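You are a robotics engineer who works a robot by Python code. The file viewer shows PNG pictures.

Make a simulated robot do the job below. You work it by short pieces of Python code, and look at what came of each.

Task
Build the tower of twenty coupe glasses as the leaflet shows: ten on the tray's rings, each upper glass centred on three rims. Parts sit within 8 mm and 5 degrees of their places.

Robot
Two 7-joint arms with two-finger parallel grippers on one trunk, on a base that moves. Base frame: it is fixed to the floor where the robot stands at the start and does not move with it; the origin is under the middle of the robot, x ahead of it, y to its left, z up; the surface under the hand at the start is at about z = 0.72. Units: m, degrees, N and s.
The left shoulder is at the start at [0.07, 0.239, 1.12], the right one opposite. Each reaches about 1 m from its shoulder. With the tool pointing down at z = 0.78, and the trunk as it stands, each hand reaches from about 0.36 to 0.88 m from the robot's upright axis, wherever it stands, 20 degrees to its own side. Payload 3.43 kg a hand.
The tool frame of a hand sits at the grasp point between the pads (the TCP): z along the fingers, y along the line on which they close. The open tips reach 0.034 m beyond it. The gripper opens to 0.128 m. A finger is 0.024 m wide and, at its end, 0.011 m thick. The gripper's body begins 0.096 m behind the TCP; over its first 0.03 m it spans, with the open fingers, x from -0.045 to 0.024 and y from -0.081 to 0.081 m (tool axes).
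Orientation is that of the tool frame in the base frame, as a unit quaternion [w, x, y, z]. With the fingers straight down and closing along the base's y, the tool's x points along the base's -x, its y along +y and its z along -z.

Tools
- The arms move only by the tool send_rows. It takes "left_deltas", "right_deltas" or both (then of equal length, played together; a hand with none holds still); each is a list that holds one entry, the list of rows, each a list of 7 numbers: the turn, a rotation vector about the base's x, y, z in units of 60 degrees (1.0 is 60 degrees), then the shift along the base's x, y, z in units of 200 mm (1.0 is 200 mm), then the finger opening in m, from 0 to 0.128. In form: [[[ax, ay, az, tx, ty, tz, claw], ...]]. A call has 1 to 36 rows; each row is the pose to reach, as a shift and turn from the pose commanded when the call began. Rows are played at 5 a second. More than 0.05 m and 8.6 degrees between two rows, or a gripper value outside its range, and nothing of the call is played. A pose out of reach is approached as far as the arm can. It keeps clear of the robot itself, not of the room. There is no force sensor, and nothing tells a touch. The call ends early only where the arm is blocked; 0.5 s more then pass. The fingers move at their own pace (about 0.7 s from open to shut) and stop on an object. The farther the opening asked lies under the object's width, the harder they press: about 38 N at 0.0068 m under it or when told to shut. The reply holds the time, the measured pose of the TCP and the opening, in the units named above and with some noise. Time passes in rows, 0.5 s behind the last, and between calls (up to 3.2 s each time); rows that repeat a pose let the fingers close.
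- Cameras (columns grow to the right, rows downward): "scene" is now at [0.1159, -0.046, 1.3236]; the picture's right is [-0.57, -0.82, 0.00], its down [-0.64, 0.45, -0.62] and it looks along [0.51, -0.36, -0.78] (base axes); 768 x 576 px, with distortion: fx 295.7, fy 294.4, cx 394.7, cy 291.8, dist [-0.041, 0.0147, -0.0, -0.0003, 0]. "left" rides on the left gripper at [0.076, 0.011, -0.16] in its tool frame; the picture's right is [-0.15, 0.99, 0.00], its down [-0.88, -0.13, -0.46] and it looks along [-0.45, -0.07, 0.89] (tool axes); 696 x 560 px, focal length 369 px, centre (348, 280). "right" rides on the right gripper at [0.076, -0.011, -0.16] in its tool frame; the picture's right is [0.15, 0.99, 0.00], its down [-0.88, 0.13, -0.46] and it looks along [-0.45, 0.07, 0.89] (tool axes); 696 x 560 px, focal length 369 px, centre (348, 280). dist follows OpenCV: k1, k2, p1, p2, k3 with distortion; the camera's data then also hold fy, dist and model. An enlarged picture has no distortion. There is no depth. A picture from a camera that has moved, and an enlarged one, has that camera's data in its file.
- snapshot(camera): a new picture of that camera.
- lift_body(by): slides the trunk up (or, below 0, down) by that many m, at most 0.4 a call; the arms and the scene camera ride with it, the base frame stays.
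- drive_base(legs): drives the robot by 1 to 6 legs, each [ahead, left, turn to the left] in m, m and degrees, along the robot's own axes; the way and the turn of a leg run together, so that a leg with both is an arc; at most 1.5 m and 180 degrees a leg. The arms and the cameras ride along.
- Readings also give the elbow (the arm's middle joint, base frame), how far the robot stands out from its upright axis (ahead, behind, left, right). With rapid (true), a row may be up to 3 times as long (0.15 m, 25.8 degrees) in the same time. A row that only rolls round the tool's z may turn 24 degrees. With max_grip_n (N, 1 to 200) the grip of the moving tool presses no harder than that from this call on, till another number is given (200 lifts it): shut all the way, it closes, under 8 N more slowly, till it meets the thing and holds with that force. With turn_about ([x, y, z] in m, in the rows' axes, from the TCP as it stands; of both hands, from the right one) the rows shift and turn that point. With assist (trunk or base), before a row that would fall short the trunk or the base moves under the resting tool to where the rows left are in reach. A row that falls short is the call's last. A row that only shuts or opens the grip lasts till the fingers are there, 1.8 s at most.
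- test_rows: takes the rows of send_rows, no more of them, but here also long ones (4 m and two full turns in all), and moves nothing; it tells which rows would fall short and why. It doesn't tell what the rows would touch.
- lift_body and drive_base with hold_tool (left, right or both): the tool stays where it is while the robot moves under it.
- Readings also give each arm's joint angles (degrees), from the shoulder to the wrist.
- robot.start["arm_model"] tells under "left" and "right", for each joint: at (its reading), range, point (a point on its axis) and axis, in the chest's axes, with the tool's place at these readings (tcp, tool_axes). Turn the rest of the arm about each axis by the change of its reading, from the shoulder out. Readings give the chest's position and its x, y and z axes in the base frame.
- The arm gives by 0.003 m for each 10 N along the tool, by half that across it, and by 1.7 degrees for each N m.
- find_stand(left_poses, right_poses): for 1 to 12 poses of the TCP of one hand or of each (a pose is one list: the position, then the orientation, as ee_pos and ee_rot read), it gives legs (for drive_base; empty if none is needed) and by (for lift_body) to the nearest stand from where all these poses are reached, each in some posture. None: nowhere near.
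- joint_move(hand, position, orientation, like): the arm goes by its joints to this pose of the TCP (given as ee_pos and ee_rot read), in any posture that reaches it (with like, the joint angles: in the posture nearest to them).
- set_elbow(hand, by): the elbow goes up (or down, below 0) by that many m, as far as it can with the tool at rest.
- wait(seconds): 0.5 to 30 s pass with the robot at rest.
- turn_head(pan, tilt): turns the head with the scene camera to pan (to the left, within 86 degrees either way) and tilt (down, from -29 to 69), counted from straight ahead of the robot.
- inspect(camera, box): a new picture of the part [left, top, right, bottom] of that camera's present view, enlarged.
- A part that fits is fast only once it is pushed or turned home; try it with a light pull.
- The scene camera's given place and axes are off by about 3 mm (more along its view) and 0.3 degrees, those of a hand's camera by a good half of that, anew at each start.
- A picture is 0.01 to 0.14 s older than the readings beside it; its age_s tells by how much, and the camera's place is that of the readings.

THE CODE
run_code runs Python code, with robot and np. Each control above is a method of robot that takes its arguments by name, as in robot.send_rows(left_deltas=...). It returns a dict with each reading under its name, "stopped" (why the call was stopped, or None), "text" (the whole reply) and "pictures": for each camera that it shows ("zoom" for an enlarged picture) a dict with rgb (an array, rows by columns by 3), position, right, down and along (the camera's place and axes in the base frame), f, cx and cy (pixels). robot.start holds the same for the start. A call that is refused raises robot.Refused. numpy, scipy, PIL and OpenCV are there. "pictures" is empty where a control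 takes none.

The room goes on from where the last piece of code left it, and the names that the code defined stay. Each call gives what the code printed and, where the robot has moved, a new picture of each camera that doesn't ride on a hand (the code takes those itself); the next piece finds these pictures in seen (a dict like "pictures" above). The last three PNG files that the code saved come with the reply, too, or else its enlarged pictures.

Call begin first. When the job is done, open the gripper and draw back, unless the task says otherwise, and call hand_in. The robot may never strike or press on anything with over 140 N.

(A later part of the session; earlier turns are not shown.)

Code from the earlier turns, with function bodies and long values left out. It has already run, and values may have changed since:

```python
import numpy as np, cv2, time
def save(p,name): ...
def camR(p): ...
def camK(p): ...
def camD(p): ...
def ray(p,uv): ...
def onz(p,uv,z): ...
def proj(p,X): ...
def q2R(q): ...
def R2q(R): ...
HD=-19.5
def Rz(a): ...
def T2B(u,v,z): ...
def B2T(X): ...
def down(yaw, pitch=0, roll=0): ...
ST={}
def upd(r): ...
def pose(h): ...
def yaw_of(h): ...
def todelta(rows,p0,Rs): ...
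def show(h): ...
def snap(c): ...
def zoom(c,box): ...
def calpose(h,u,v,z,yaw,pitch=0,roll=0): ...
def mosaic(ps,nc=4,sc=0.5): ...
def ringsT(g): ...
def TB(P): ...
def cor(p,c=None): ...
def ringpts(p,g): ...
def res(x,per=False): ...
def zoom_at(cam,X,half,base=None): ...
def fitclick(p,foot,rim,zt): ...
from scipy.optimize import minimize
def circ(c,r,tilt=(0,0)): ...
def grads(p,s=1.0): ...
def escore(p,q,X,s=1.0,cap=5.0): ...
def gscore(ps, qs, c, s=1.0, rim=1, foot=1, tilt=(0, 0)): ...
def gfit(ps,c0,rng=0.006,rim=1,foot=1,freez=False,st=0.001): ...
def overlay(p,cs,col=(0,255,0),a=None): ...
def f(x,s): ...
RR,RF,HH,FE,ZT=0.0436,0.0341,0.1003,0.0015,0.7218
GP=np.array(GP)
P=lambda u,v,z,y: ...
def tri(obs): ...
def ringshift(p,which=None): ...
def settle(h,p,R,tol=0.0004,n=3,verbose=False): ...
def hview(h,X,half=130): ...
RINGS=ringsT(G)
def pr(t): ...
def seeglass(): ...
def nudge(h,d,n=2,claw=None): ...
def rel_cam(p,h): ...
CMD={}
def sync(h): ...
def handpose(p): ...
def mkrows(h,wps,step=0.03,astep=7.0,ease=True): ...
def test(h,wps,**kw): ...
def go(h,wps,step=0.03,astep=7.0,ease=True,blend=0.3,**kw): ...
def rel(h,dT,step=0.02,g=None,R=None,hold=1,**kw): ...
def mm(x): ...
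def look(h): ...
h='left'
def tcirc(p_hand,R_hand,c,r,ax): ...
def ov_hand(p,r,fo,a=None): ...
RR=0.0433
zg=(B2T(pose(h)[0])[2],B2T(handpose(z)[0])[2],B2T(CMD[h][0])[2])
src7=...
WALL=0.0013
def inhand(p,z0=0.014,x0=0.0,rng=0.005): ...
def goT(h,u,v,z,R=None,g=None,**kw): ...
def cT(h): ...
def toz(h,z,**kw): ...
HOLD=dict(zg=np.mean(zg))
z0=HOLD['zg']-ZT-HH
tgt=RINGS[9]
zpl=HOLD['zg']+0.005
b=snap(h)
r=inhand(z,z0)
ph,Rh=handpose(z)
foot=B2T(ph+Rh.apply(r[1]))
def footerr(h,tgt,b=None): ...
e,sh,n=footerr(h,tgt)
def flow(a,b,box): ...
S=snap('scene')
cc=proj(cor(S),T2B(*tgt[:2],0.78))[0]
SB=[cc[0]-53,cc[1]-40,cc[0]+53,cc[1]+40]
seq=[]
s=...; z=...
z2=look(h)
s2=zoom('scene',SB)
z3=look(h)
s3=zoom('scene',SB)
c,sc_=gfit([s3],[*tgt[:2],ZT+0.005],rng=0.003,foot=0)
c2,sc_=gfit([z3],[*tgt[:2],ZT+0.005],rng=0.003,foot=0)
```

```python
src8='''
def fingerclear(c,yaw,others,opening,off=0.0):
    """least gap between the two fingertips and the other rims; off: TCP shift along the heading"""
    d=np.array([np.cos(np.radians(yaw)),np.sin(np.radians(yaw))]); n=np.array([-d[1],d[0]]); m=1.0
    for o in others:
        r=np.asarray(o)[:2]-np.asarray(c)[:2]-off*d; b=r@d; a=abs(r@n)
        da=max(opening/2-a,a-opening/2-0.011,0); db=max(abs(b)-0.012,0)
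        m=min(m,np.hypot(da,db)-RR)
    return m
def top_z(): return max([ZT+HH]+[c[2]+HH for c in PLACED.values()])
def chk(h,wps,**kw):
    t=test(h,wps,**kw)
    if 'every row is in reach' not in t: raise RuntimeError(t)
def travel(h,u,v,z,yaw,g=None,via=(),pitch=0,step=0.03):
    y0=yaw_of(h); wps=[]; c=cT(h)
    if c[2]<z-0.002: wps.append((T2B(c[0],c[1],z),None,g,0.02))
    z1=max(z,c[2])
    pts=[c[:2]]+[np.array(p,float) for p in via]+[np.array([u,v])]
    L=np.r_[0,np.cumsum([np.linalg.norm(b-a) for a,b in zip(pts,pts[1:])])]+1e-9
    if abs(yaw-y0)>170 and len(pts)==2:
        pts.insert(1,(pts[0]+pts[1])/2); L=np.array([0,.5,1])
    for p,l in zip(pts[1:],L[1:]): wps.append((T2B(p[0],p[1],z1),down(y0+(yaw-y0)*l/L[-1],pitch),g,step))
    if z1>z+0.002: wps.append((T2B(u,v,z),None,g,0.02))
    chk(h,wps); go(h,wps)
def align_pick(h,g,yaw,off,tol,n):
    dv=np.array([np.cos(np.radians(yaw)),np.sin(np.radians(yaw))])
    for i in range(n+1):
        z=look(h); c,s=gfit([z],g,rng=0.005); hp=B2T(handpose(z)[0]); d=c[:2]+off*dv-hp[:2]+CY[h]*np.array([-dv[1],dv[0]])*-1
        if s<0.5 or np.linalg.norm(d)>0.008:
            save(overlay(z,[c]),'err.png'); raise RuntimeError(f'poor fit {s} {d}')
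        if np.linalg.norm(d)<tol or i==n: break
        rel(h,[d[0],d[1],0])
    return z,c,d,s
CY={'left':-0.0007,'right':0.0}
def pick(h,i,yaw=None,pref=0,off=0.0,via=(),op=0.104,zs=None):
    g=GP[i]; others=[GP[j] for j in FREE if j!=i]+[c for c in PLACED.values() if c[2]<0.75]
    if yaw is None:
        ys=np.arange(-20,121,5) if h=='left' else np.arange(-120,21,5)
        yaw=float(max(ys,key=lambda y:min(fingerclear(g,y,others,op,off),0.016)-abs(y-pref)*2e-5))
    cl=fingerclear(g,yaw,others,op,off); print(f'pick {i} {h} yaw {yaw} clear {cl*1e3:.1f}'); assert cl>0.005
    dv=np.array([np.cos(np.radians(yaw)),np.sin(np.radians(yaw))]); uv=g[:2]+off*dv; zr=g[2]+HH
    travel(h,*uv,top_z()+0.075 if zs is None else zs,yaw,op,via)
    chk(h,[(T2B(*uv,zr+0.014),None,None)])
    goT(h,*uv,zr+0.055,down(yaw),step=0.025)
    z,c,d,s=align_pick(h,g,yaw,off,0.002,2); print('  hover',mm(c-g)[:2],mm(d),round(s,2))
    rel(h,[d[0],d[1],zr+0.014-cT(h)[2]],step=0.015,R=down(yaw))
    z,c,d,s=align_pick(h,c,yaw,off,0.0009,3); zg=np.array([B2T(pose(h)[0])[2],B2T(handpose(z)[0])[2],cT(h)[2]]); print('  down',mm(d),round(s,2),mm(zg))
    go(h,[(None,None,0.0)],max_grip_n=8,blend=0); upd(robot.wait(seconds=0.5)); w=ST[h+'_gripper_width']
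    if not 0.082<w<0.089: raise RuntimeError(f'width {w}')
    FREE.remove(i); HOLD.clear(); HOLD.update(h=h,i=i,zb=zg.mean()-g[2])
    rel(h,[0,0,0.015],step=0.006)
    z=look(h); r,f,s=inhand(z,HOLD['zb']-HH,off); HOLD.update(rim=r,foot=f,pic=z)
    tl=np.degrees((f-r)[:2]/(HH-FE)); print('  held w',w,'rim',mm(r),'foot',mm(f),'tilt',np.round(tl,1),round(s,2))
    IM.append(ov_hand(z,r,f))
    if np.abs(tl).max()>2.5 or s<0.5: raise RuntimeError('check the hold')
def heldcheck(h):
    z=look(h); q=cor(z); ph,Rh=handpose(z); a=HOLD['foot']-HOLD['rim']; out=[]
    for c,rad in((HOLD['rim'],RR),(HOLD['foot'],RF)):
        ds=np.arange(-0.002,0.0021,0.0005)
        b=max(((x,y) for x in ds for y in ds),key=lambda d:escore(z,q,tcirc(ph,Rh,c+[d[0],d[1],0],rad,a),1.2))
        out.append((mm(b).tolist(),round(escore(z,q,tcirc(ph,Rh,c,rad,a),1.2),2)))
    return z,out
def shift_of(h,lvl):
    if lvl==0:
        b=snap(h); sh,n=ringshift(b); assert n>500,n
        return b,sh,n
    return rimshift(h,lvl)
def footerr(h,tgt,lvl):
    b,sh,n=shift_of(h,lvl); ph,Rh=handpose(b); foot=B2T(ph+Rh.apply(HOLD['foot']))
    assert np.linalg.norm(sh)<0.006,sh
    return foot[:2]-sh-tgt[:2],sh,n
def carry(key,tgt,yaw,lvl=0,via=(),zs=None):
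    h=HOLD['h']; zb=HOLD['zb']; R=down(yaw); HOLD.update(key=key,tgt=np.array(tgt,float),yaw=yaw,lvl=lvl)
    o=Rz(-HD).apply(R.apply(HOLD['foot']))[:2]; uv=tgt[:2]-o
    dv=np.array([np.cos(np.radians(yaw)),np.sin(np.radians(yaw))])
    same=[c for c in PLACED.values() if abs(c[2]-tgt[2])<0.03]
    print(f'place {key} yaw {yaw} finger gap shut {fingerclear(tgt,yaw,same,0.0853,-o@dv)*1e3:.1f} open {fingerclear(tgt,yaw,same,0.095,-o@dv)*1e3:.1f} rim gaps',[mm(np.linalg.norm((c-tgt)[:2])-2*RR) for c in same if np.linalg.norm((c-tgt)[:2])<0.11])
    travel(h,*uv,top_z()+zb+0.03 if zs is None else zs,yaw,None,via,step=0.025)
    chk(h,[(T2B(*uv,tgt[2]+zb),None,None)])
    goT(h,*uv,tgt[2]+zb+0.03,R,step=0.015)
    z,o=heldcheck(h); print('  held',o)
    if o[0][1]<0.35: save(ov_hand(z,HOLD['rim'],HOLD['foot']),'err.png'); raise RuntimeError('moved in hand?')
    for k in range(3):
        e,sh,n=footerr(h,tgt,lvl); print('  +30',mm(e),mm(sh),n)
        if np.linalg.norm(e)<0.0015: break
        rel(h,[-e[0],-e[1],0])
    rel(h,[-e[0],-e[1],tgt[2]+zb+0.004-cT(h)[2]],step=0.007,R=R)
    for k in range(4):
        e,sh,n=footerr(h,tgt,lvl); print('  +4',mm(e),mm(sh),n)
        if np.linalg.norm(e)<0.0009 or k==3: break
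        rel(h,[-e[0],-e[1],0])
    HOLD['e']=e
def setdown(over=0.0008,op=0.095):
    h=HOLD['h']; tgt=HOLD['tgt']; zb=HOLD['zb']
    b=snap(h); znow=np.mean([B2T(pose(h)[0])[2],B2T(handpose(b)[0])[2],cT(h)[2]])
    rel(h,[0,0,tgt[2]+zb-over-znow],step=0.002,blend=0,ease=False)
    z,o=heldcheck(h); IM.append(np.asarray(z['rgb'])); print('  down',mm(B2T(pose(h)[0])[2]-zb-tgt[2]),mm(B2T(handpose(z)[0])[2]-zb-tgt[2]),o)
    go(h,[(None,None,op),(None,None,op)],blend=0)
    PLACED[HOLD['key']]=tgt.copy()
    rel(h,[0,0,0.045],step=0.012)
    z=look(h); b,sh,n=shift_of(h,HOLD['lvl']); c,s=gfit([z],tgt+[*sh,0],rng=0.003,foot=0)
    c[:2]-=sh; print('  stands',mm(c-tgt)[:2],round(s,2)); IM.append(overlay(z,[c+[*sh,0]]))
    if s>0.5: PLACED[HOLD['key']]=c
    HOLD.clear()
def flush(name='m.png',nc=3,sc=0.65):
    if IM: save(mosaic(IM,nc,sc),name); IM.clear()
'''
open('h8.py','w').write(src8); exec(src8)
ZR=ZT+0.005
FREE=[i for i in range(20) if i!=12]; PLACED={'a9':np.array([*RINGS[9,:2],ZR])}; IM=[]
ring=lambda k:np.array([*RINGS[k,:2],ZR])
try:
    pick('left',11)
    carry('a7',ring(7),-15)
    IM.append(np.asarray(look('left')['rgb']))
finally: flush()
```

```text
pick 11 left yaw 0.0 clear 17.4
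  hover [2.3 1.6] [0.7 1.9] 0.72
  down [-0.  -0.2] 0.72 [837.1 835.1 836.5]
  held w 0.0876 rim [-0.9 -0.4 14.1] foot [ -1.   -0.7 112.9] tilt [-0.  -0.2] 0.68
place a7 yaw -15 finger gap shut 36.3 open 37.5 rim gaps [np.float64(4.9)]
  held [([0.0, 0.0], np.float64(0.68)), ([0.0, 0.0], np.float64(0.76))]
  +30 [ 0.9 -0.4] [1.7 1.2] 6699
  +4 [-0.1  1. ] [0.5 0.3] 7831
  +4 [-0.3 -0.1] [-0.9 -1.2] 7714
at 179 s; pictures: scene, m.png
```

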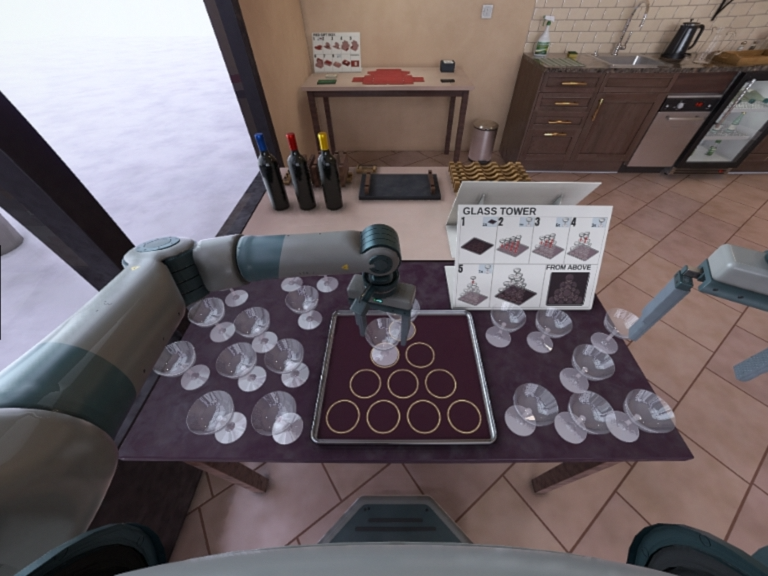

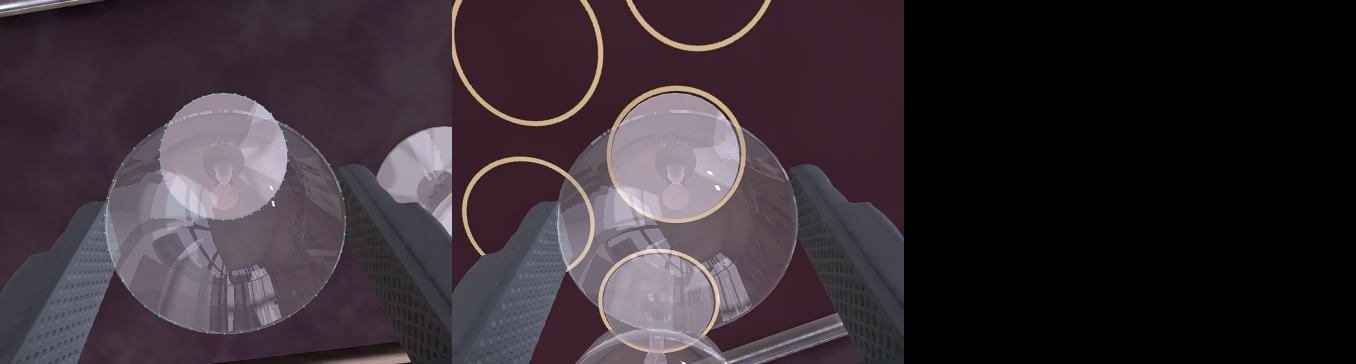

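```python
try:
    setdown(op=0.097)
    pick('left',10)
    carry('a8',ring(8),60)
    setdown(op=0.097); show('left')
finally: flush()
```

```text
down 0.4 0.2 [([0.0, 0.0], np.float64(0.67)), ([-0.5, 0.0], np.float64(0.64))]
  stands [-0.1 -1.1] 0.64
pick 10 left yaw 30.0 clear 16.6
  hover [0.9 1.2] [0.3 1.6] 0.69
  down [-0.3  0.5] 0.74 [834.6 834.5 835.6]
  held w 0.0872 rim [-0.4 -0.2 12.8] foot [ -0.1  -0.6 111.6] tilt [ 0.2 -0.2] 0.68
place a8 yaw 60 finger gap shut 23.2 open 23.3 rim gaps [np.float64(4.9), np.float64(3.9)]
  held [([1.0, 0.0], np.float64(0.33)), ([0.5, -0.5], np.float64(0.61))]
Traceback (most recent call last):
  File "code25", line 4, in <module>
    carry('a8',ring(8),60)
    ~~~~~^^^^^^^^^^^^^^^^^
RuntimeError: moved in hand?
at 198 s; pictures: scene, err.png, m.png
```

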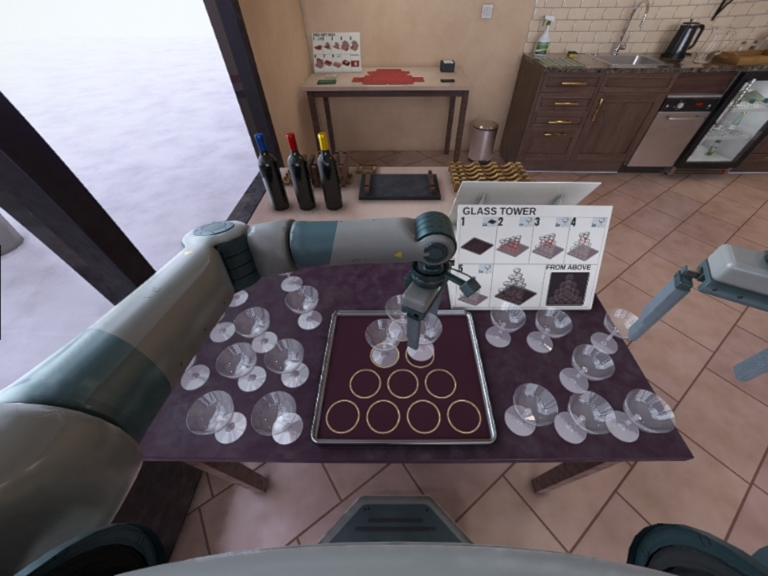

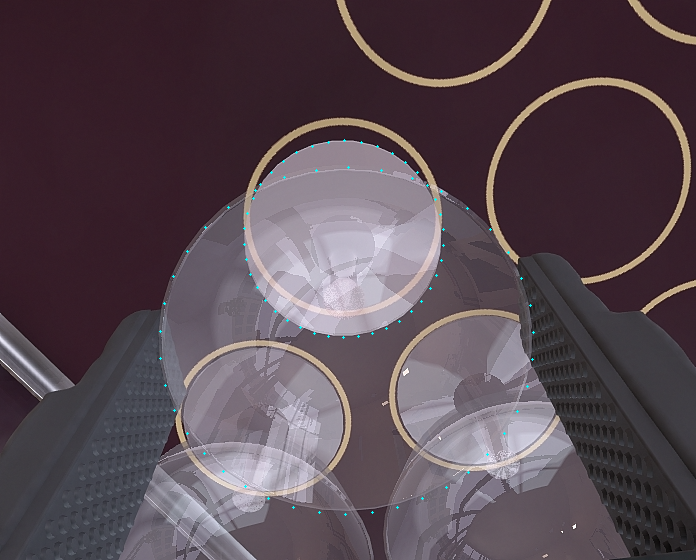

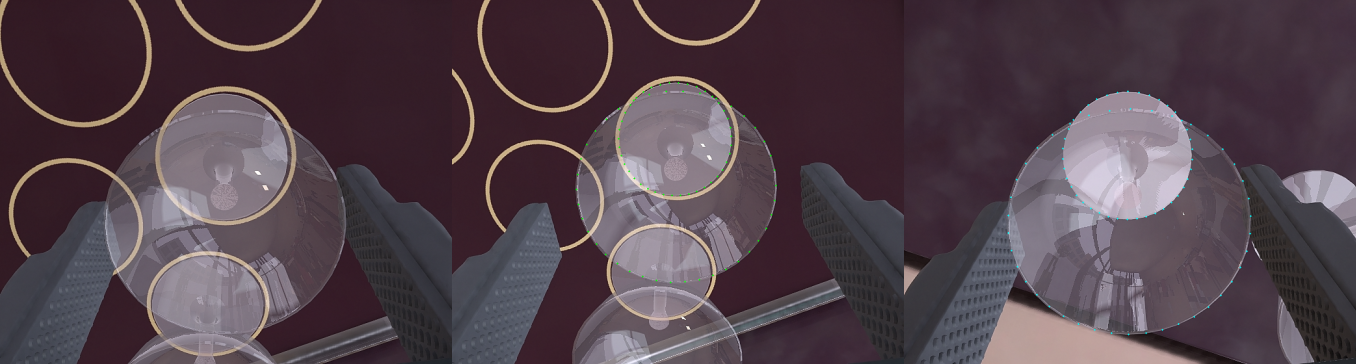

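```python
def fitfree(p,rim,foot):
    q=cor(p); ph,Rh=handpose(p); out=[]
    for c,rad in((rim,RR),(foot,RF)):
        a=foot-rim
        f=lambda x,s:-escore(p,q,tcirc(ph,Rh,c+np.array(x)*1e-3,rad,a),s)
        best=None
        for dz in (-2,0,2,4):
            x=np.array([-0.3*dz,0,dz],float)
            for s in (2.0,1.0):
                o=minimize(f,x,args=(s,),method='Nelder-Mead',options=dict(initial_simplex=np.vstack([x,x+np.eye(3)*0.5]),xatol=0.03,fatol=1e-4)); x=o.x
            if best is None or o.fun<best.fun: best=o
        out.append((c+best.x*1e-3,-best.fun))
    return out
for n,p in (('pick',HOLD['pic']),('now',look('left'))):
    print(n,[(mm(c),round(s,2)) for c,s in fitfree(p,HOLD['rim'],HOLD['foot'])])
print(ST['left_gripper_width'])
upd(robot.wait(seconds=4)); p=look('left'); print('later',[(mm(c),round(s,2)) for c,s in fitfree(p,HOLD['rim'],HOLD['foot'])],ST['left_gripper_width'])
save(np.hstack([HOLD['pic']['rgb'],p['rgb']]),'a.png')
```

```text
pick [(array([-0.6, -0.1, 13. ]), np.float64(0.65)), (array([ -0.6,  -0.8, 113.5]), np.float64(0.84))]
now [(array([-0.7, -0.2, 15.1]), np.float64(0.51)), (array([ -0.6,  -1. , 115.3]), np.float64(0.81))]
0.0871
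later [(array([ 0.1, -0.4, 13.8]), np.float64(0.53)), (array([ -0.3,  -1.2, 114.7]), np.float64(0.81))] 0.0871
at 202 s; pictures: scene, a.png
```

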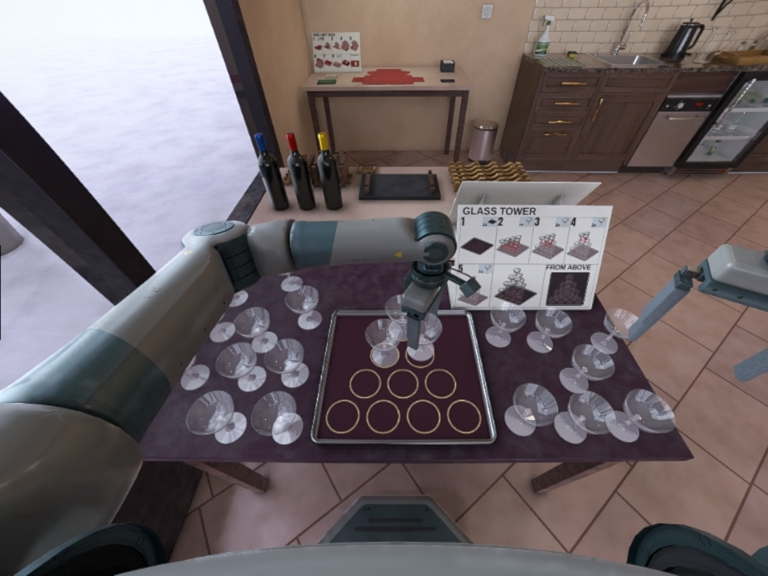

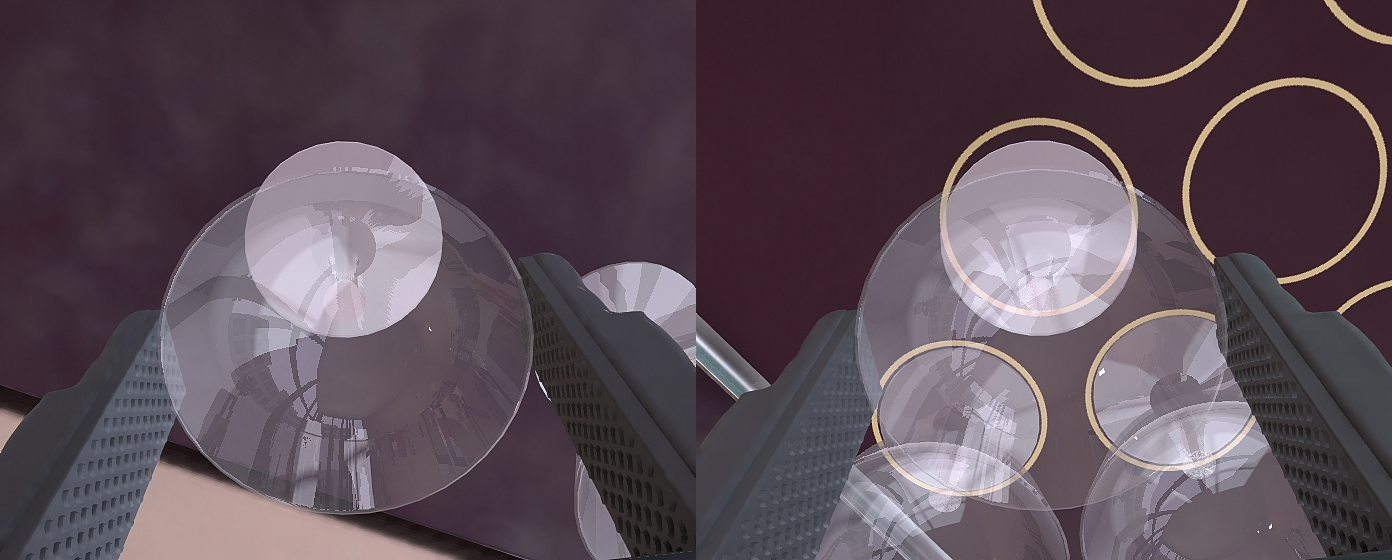

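```python
src9='''
def slipfit(p):
    q=cor(p); ph,Rh=handpose(p); r0,f0=HOLD['rim0'],HOLD['foot0']
    def un(x):
        x=np.array(x)*1e-3; return r0+[0,0,x[0]],f0+[x[1],x[2],x[0]]
    def f(x,s):
        r,fo=un(x); a=fo-r
        return -(escore(p,q,tcirc(ph,Rh,r,RR,a),s)+escore(p,q,tcirc(ph,Rh,fo,RF,a),s))/2
    x=np.array(min(([dz,dx,0] for dz in np.arange(-3,7.1,0.5) for dx in np.arange(-3,3.1,0.5)),key=lambda x:f(x,1.5)),float)
    o=minimize(f,x,args=(1.5,),method='Nelder-Mead',options=dict(initial_simplex=np.vstack([x,x+np.eye(3)*0.4]),xatol=0.03,fatol=1e-4))
    return o.x*1e-3,-o.fun
def refit(h):
    if 'rim0' not in HOLD:
        HOLD.update(rim0=HOLD['rim'].copy(),foot0=HOLD['foot'].copy(),zb0=HOLD['zb']); HOLD['x0']=slipfit(HOLD['pic'])[0]
    z=look(h); x,s=slipfit(z); d=x-HOLD['x0']; print('  slip dz,dx,dy',mm(d),round(s,2))
    if s<0.45 or abs(d[0])>0.005 or np.abs(d[1:]).max()>0.0025:
        save(ov_hand(z,HOLD['rim'],HOLD['foot']),'err.png'); raise RuntimeError('moved in hand?')
    HOLD.update(rim=HOLD['rim0']+[0,0,d[0]],foot=HOLD['foot0']+[d[1],d[2],d[0]],zb=HOLD['zb0']+d[0])
def lower():
    h=HOLD['h']; tgt=HOLD['tgt']; lvl=HOLD['lvl']; R=down(HOLD['yaw'])
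    refit(h); zb=HOLD['zb']
    for k in range(3):
        e,sh,n=footerr(h,tgt,lvl); print('  +30',mm(e),mm(sh),n)
        if np.linalg.norm(e)<0.0015: break
        rel(h,[-e[0],-e[1],0]); e=e*0
    rel(h,[-e[0],-e[1],tgt[2]+zb+0.004-cT(h)[2]],step=0.007,R=R)
    for k in range(4):
        e,sh,n=footerr(h,tgt,lvl); print('  +4',mm(e),mm(sh),n)
        if np.linalg.norm(e)<0.0009 or k==3: break
        rel(h,[-e[0],-e[1],0])
    HOLD['e']=e
def carry(key,tgt,yaw,lvl=0,via=(),zs=None,low=True):
    h=HOLD['h']; zb=HOLD['zb']; R=down(yaw); HOLD.update(key=key,tgt=np.array(tgt,float),yaw=yaw,lvl=lvl)
    o=Rz(-HD).apply(R.apply(HOLD['foot']))[:2]; uv=tgt[:2]-o
    dv=np.array([np.cos(np.radians(yaw)),np.sin(np.radians(yaw))])
    same=[c for c in PLACED.values() if abs(c[2]-tgt[2])<0.03]
    print(f'place {key} yaw {yaw} finger gap shut {fingerclear(tgt,yaw,same,0.087,-o@dv)*1e3:.1f} open {fingerclear(tgt,yaw,same,0.097,-o@dv)*1e3:.1f} rim gaps',[float(mm(np.linalg.norm((c-tgt)[:2])-2*RR)) for c in same if np.linalg.norm((c-tgt)[:2])<0.11])
    travel(h,*uv,top_z()+zb+0.03 if zs is None else zs,yaw,None,via,step=0.025)
    chk(h,[(T2B(*uv,tgt[2]+zb),None,None)])
    goT(h,*uv,tgt[2]+zb+0.03,R,step=0.015)
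    if low: lower()
'''
open('h9.py','w').write(src9); exec(src9)
i0=src8.index('def pick('); i1=src8.index('def heldcheck'); exec(src8[i0:i1].replace('max_grip_n=8','max_grip_n=12'))
try:
    lower(); setdown(op=0.097); show('left')
    pick('left',9)
    carry('a5',ring(5),0); setdown(op=0.097); show('left')
finally: flush()
```

```text
slip dz,dx,dy [ 1.9  0.2 -0.3] 0.66
  +30 [-0.1  0. ] [ 0.2 -0.2] 6005
  +4 [-0.   1.1] [ 0.8 -0.8] 7268
  +4 [ 0.8 -0.8] [0.4 0.9] 7419
  +4 [-0.2  0. ] [ 1.5 -0.7] 7404
  down 1.4 -0.4 [([0.0, 0.0], np.float64(0.54)), ([-0.5, 0.5], np.float64(0.68))]
  stands [-0.4  0. ] 0.6
left T [ 0.6161 -0.0693  0.8836] yaw 60.0 tilt 0.16 w 0.0975 q [77.2, 8.8, -86.6, 99.1, -102.4, 93.1, -30.3] elb [0.5782 0.2681 1.1106]
pick 9 left yaw 0.0 clear 64.6
  hover [1.7 2.7] [-0.1  0.9] 0.75
  down [-0.7  0.5] 0.72 [834.3 834.1 835.6]
  held w 0.0877 rim [ 0.8 -0.2 12.6] foot [  0.1  -0.2 111.4] tilt [-0.5  0. ] 0.66
place a5 yaw 0 finger gap shut 23.4 open 23.4 rim gaps [4.3, 4.6]
  slip dz,dx,dy [-0.1  0.1  0. ] 0.67
  +30 [0.6 0.1] [ 0.  -1.8] 7231
  +4 [-1.  -1.1] [-0.4  0.1] 8803
  +4 [-0.2  0.3] [-0.8  0.2] 8755
  down 0.3 0.2 [([0.0, 0.0], np.float64(0.63)), ([0.0, 0.5], np.float64(0.65))]
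  stands [0.2 0.7] 0.62
left T [ 0.539  -0.021   0.8839] yaw -0.1 tilt 0.16 w 0.0963 q [78.5, 15.3, -91.2, 117.0, -101.9, 91.0, -78.3] elb [0.569  0.3165 1.1192]
at 234 s; pictures: scene, m.png
```

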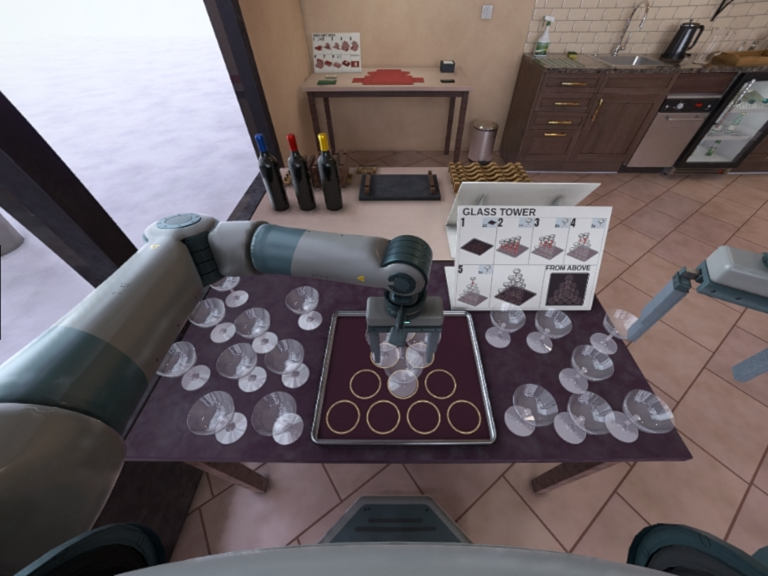

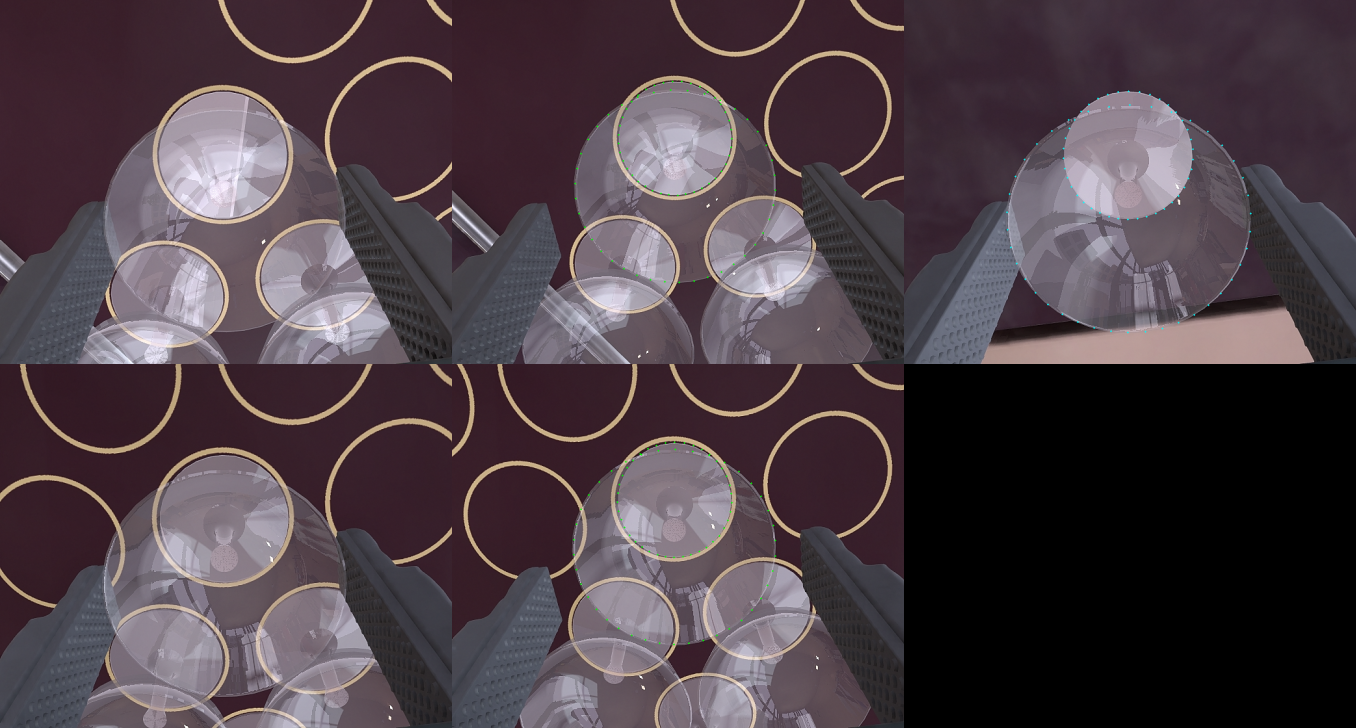

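```python
try:
    pick('left',8)
    carry('a4',ring(4),-60); setdown(op=0.097); show('left')
    pick('left',7)
    carry('a6',ring(6),60); setdown(op=0.097); show('left')
finally: flush()
```

```text
pick 8 left yaw 0.0 clear 79.9
  hover [1. 4.] [0.1 0.3] 0.75
  down [-0.3 -0.5] 0.72 [835.7 835.4 836.2]
  held w 0.0868 rim [-0.2 -0.1 13.7] foot [ -0.6  -0.7 112.5] tilt [-0.2 -0.3] 0.67
place a4 yaw -60 finger gap shut 23.9 open 24.0 rim gaps [5.4, 4.2]
  slip dz,dx,dy [ 0.2  0.2 -0. ] 0.68
  +30 [ 0.6 -1.8] [-0.3 -0.4] 3539
  +30 [-0.5  0.3] [-0.5 -0.7] 3128
  +4 [ 0.3 -0.2] [-0.7 -1.1] 4224
  down 1.2 1.5 [([0.0, -0.5], np.float64(0.56)), ([0.0, -0.5], np.float64(0.55))]
  stands [ 0.  -1.3] 0.65
left T [0.5372 0.0688 0.8841] yaw -59.9 tilt 0.26 w 0.0967 q [80.6, 28.1, -92.9, 125.7, -101.4, 88.8, -142.1] elb [0.5485 0.4102 1.1339]
pick 7 left yaw 0.0 clear 35.9
  hover [2.7 2.8] [1.  0.7] 0.76
  down [ 0.3 -0.7] 0.73 [834.9 835.  835.7]
  held w 0.0871 rim [-0.2 -0.1 13.1] foot [ -0.5  -0.6 111.9] tilt [-0.2 -0.2] 0.67
place a6 yaw 60 finger gap shut 24.1 open 24.2 rim gaps [4.6, 5.7]
  slip dz,dx,dy [0.2 0.2 0. ] 0.62
  +30 [-1.2  0.5] [ 1.3 -1.4] 3940
  +4 [0.7 0.5] [ 0.7 -1.1] 4644
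  down 2.4 1.8 [([0.0, 0.0], np.float64(0.55)), ([-0.5, -0.5], np.float64(0.59))]
  stands [1.4 1.8] 0.61
left T [ 0.539  -0.1143  0.8842] yaw 60.0 tilt 0.11 w 0.0974 q [80.8, 2.5, -93.3, 105.8, -100.1, 89.0, -16.3] elb [0.5828 0.2233 1.133 ]
at 284 s; pictures: scene, m.png
```

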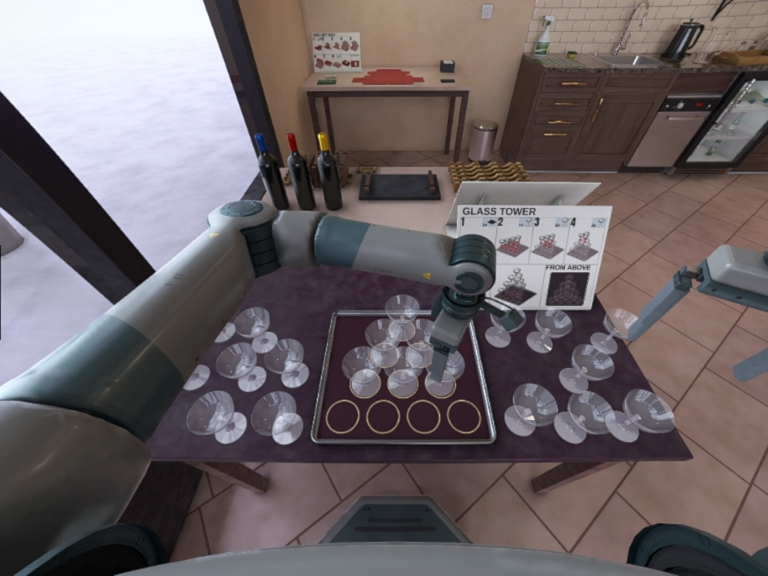

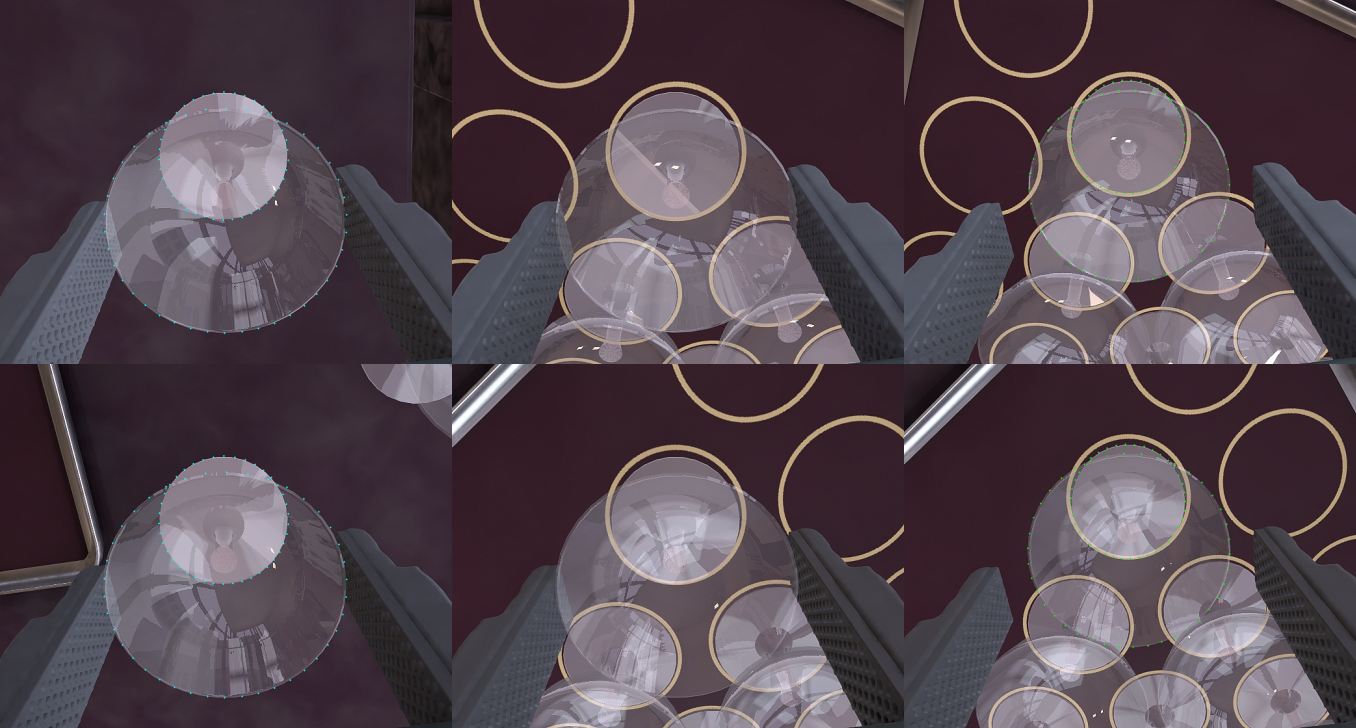

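```python
travel('left',0.52,0.33,1.05,20,0.104)
r=upd(robot.drive_base(legs=[[-0.08,0,0]])); upd(robot.wait(seconds=1.5)); sync('left'); sync('right')
print(B2T(ST['chest position']),ST['robot x, y, heading']); show('left'); show('right')
def survey(keys=None,half=48,foot=0,name='m.png',nc=5):
    S=snap('scene'); ims=[]
    zt=zoom_at('scene',T2B(0.55,-0.023,0.73),75,S); sh,n=ringshift(zt); print('scene ring shift',mm(sh),n); out={}
    for k in (keys or PLACED):
        c0=PLACED[k]; z=zoom_at('scene',T2B(*c0[:2],c0[2]+0.06),half,S)
        c,s=gfit([z],c0+[*sh,0],rng=0.004,foot=foot); ims.append(overlay(z,[c])[:,96:672]); c[:2]-=sh; out[k]=c
        print(k,'vs ideal',mm(c-IDEAL[k])[:2],'vs kept',mm(c-c0)[:2],round(s,2))
    save(mosaic(ims,nc,0.5),name); return out
IDEAL={f'a{k}':ring(k) for k in range(10)}
o=survey(nc=3)
```

```text
[ 0.0117 -0.0041  1.2036] [-0.0406, -0.1415, -19.2]
left T [0.4385 0.3293 1.05  ] yaw 20.2 tilt 0.26 w 0.1044 q [90.5, 67.0, -74.5, 132.8, -79.3, 101.4, -93.2] elb [0.2763 0.6186 1.2163]
right T [ 0.3697 -0.4465  1.0487] yaw -29.8 tilt 0.23 w 0.1278 q [105.7, 88.4, -89.5, 135.1, -78.0, 101.1, -102.2] elb [ 0.1232 -0.6706  1.2157]
scene ring shift [-0. -0.] 8094
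a9 vs ideal [-0.   0.1] vs kept [-0.   0.1] 0.66
a7 vs ideal [-0.4 -0.8] vs kept [-0.3  0.2] 0.56
a8 vs ideal [-0.3 -0.8] vs kept [ 0.1 -0.8] 0.58
a5 vs ideal [0.1 0.2] vs kept [-0.1 -0.5] 0.5
a4 vs ideal [ 0.1 -1.1] vs kept [0.  0.1] 0.59
a6 vs ideal [1.4 1.2] vs kept [ 0.  -0.6] 0.61
at 293 s; pictures: scene, m.png
```

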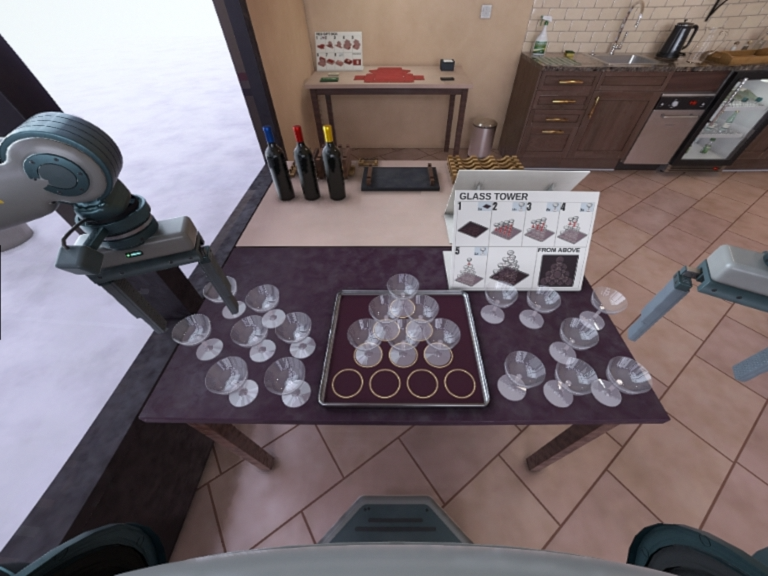

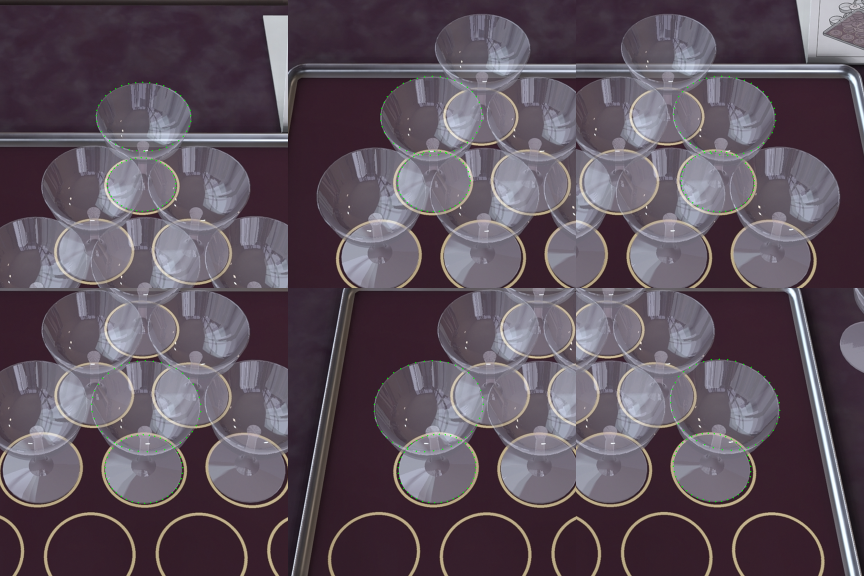

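```python
for k in o: PLACED[k]=(PLACED[k]+o[k])/2
ZOFF={'left':0.001,'right':0.001}
exec(src8[i0:i1].replace('max_grip_n=8','max_grip_n=12').replace("zb=zg.mean()-g[2]","zb=zg.mean()-g[2]+ZOFF[h]"))
try:
    pick('left',5)
    carry('a1',ring(1)+[-0.0003,0.0007,0],0); setdown(over=0.0006,op=0.097); show('left')
    pick('left',6,off=-0.006)
    t=ring(2)+0.002*np.array([-np.cos(np.radians(30)),-np.sin(np.radians(30)),0])
    carry('a2',t,30,low=False)
    IM.append(np.asarray(look('left')['rgb']))
finally: flush()
```

```text
pick 5 left yaw 0.0 clear 27.0
  hover [-0.6  3.5] [0.1 0.6] 0.74
  down [-0.  -0.2] 0.72 [837.8 837.9 836.6]
  held w 0.0865 rim [-1.  -0.2 16.3] foot [ -0.5  -0.1 115.1] tilt [0.3 0.1] 0.67
place a1 yaw 0 finger gap shut 24.8 open 24.9 rim gaps [5.5, 4.3]
  slip dz,dx,dy [ 0.2 -0.1  0.1] 0.64
  +30 [ 0.7 -0.4] [-0.8  0.4] 3395
  +4 [0.1 0.3] [-0.7 -0.7] 3891
  down 0.5 -1.0 [([0.0, 0.0], np.float64(0.55)), ([0.5, 0.0], np.float64(0.64))]
  stands [ 0.2 -0.3] 0.6
left T [0.4568 0.0223 0.8887] yaw -0.1 tilt 0.16 w 0.0972 q [76.5, 21.2, -88.8, 121.5, -102.8, 93.3, -80.3] elb [0.4779 0.36   1.1144]
pick 6 left yaw 0.0 clear 45.8
  hover [0.9 3.2] [-0.   0.5] 0.75
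  down [ 0.1 -0.6] 0.75 [836.8 835.7 836.5]
  held w 0.0873 rim [-7.   0.2 15.2] foot [ -6.2  -0.4 114. ] tilt [ 0.5 -0.3] 0.64
place a2 yaw 30 finger gap shut 5.8 open 3.5 rim gaps [7.3, 6.4, 6.3]
at 337 s; pictures: scene, m.png
```

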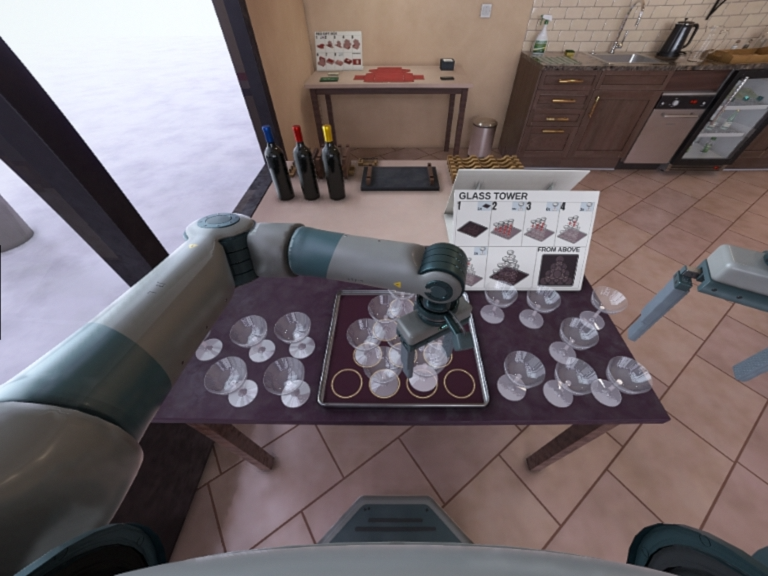

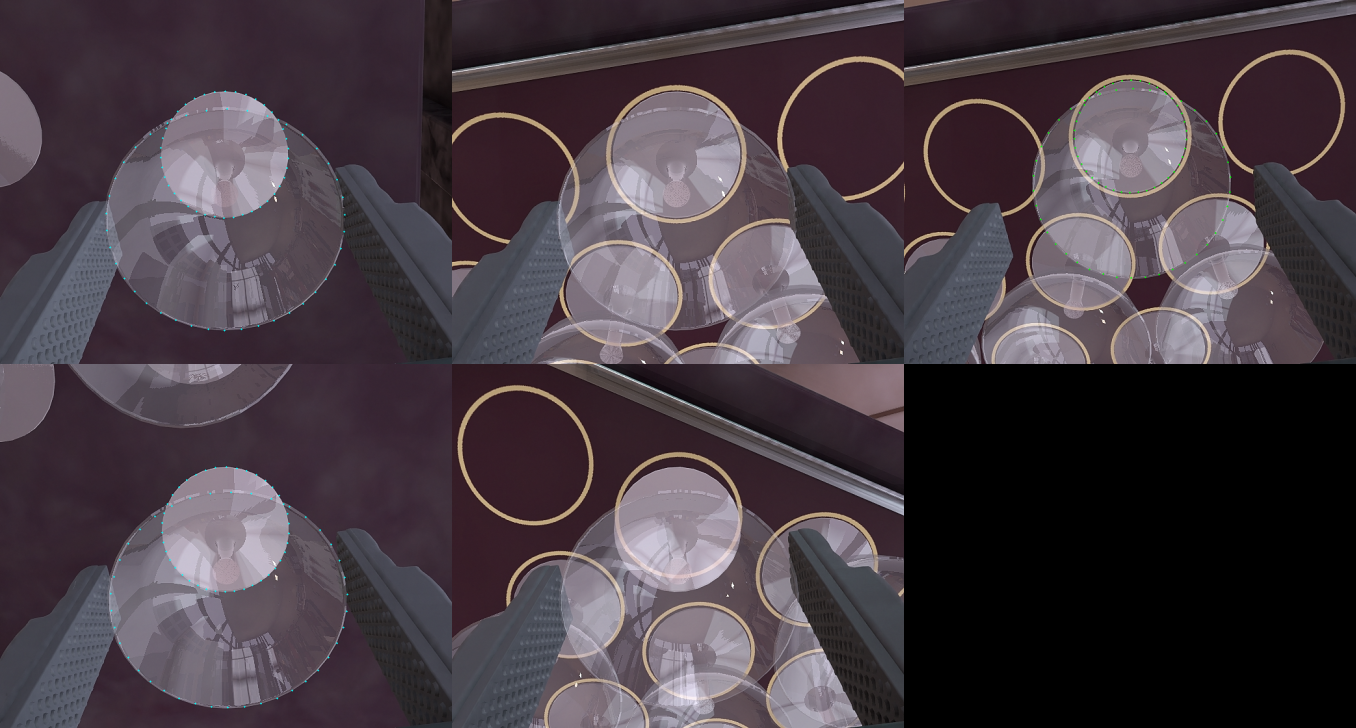

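```python
lower()
S=snap('scene'); save(zoom_at('scene',T2B(0.48,-0.06,0.81),50,S),'a.png'); save(zoom('left',[130,90,560,436]),'b.png')
```

```text
slip dz,dx,dy [ 0.6 -0.1 -0.2] 0.64
  +30 [2.2 0.4] [-0.5 -0.8] 3224
  +30 [-0.1 -0.5] [ 0.5 -0.3] 3096
  +4 [0.2 0.4] [-1.2 -0.9] 3721
at 340 s; pictures: scene, a.png, b.png
```

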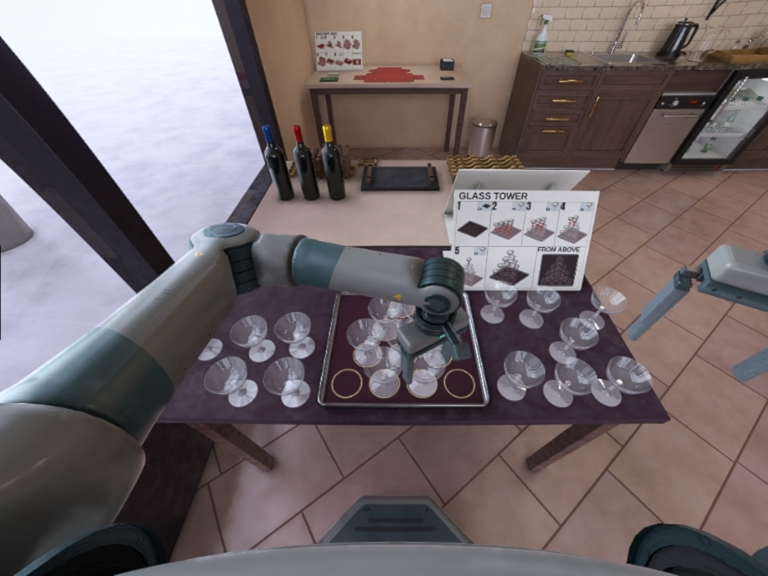

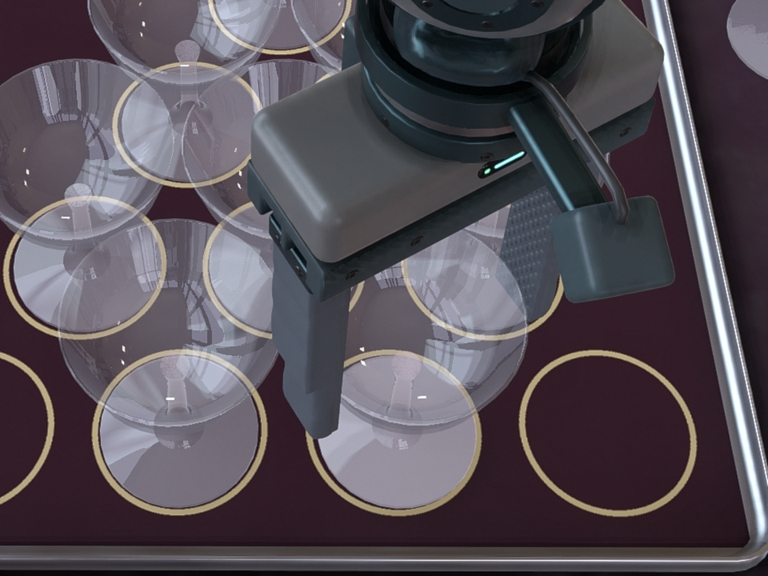

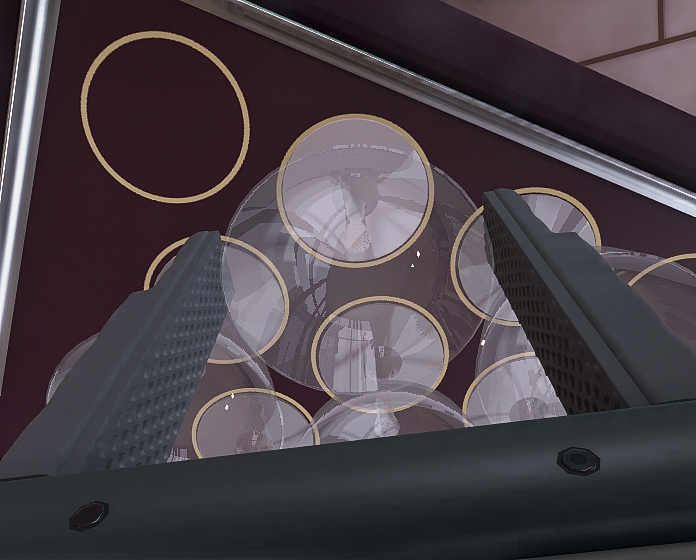

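```python
try:
    setdown(over=0.0006,op=0.0945); show('left')
    pick('left',4)
    carry('a0',ring(0)+[-0.0003,0.0005,0],-60); setdown(over=0.0006,op=0.097); show('left')
    travel('left',0.45,0.35,1.05,20,0.104)
finally: flush()
```

```text
down 0.1 -1.3 [([0.0, -1.0], np.float64(0.42)), ([0.0, 0.0], np.float64(0.73))]
  stands [-0.   0.9] 0.57
left T [ 0.4493 -0.0731  0.886 ] yaw 30.4 tilt 0.36 w 0.0943 q [79.3, 7.8, -91.6, 112.9, -101.4, 91.4, -44.6] elb [0.4992 0.2634 1.1211]
pick 4 left yaw 50.0 clear 19.9
  hover [1.1 1.2] [-0.4  0.2] 0.72
  down [-0.1 -0.5] 0.7 [836.4 835.8 836.3]
  held w 0.0847 rim [-1.2 -0.4 15.1] foot [ -0.3  -0.3 113.9] tilt [0.5 0.1] 0.66
place a0 yaw -60 finger gap shut 24.4 open 24.4 rim gaps [6.1, 5.0]
  slip dz,dx,dy [ 1.  -0.3 -0.1] 0.66
  +30 [-0.2 -1.8] [-1.3  0.4] 905
  +30 [ 0.6 -0.5] [-2.3 -0.8] 961
  +4 [0.4 1. ] [-1.1  0.9] 1790
  +4 [ 0.1 -0.5] [-1.2 -0.3] 1760
  down 0.3 -0.7 [([0.0, 0.0], np.float64(0.5)), ([-0.5, 0.0], np.float64(0.57))]
  stands [-0.4  1. ] 0.6
left T [0.4594 0.1163 0.8875] yaw -59.8 tilt 0.00 w 0.0969 q [79.1, 35.0, -90.3, 128.2, -101.1, 90.3, -146.7] elb [0.445  0.4556 1.1282]
at 373 s; pictures: scene, m.png
```

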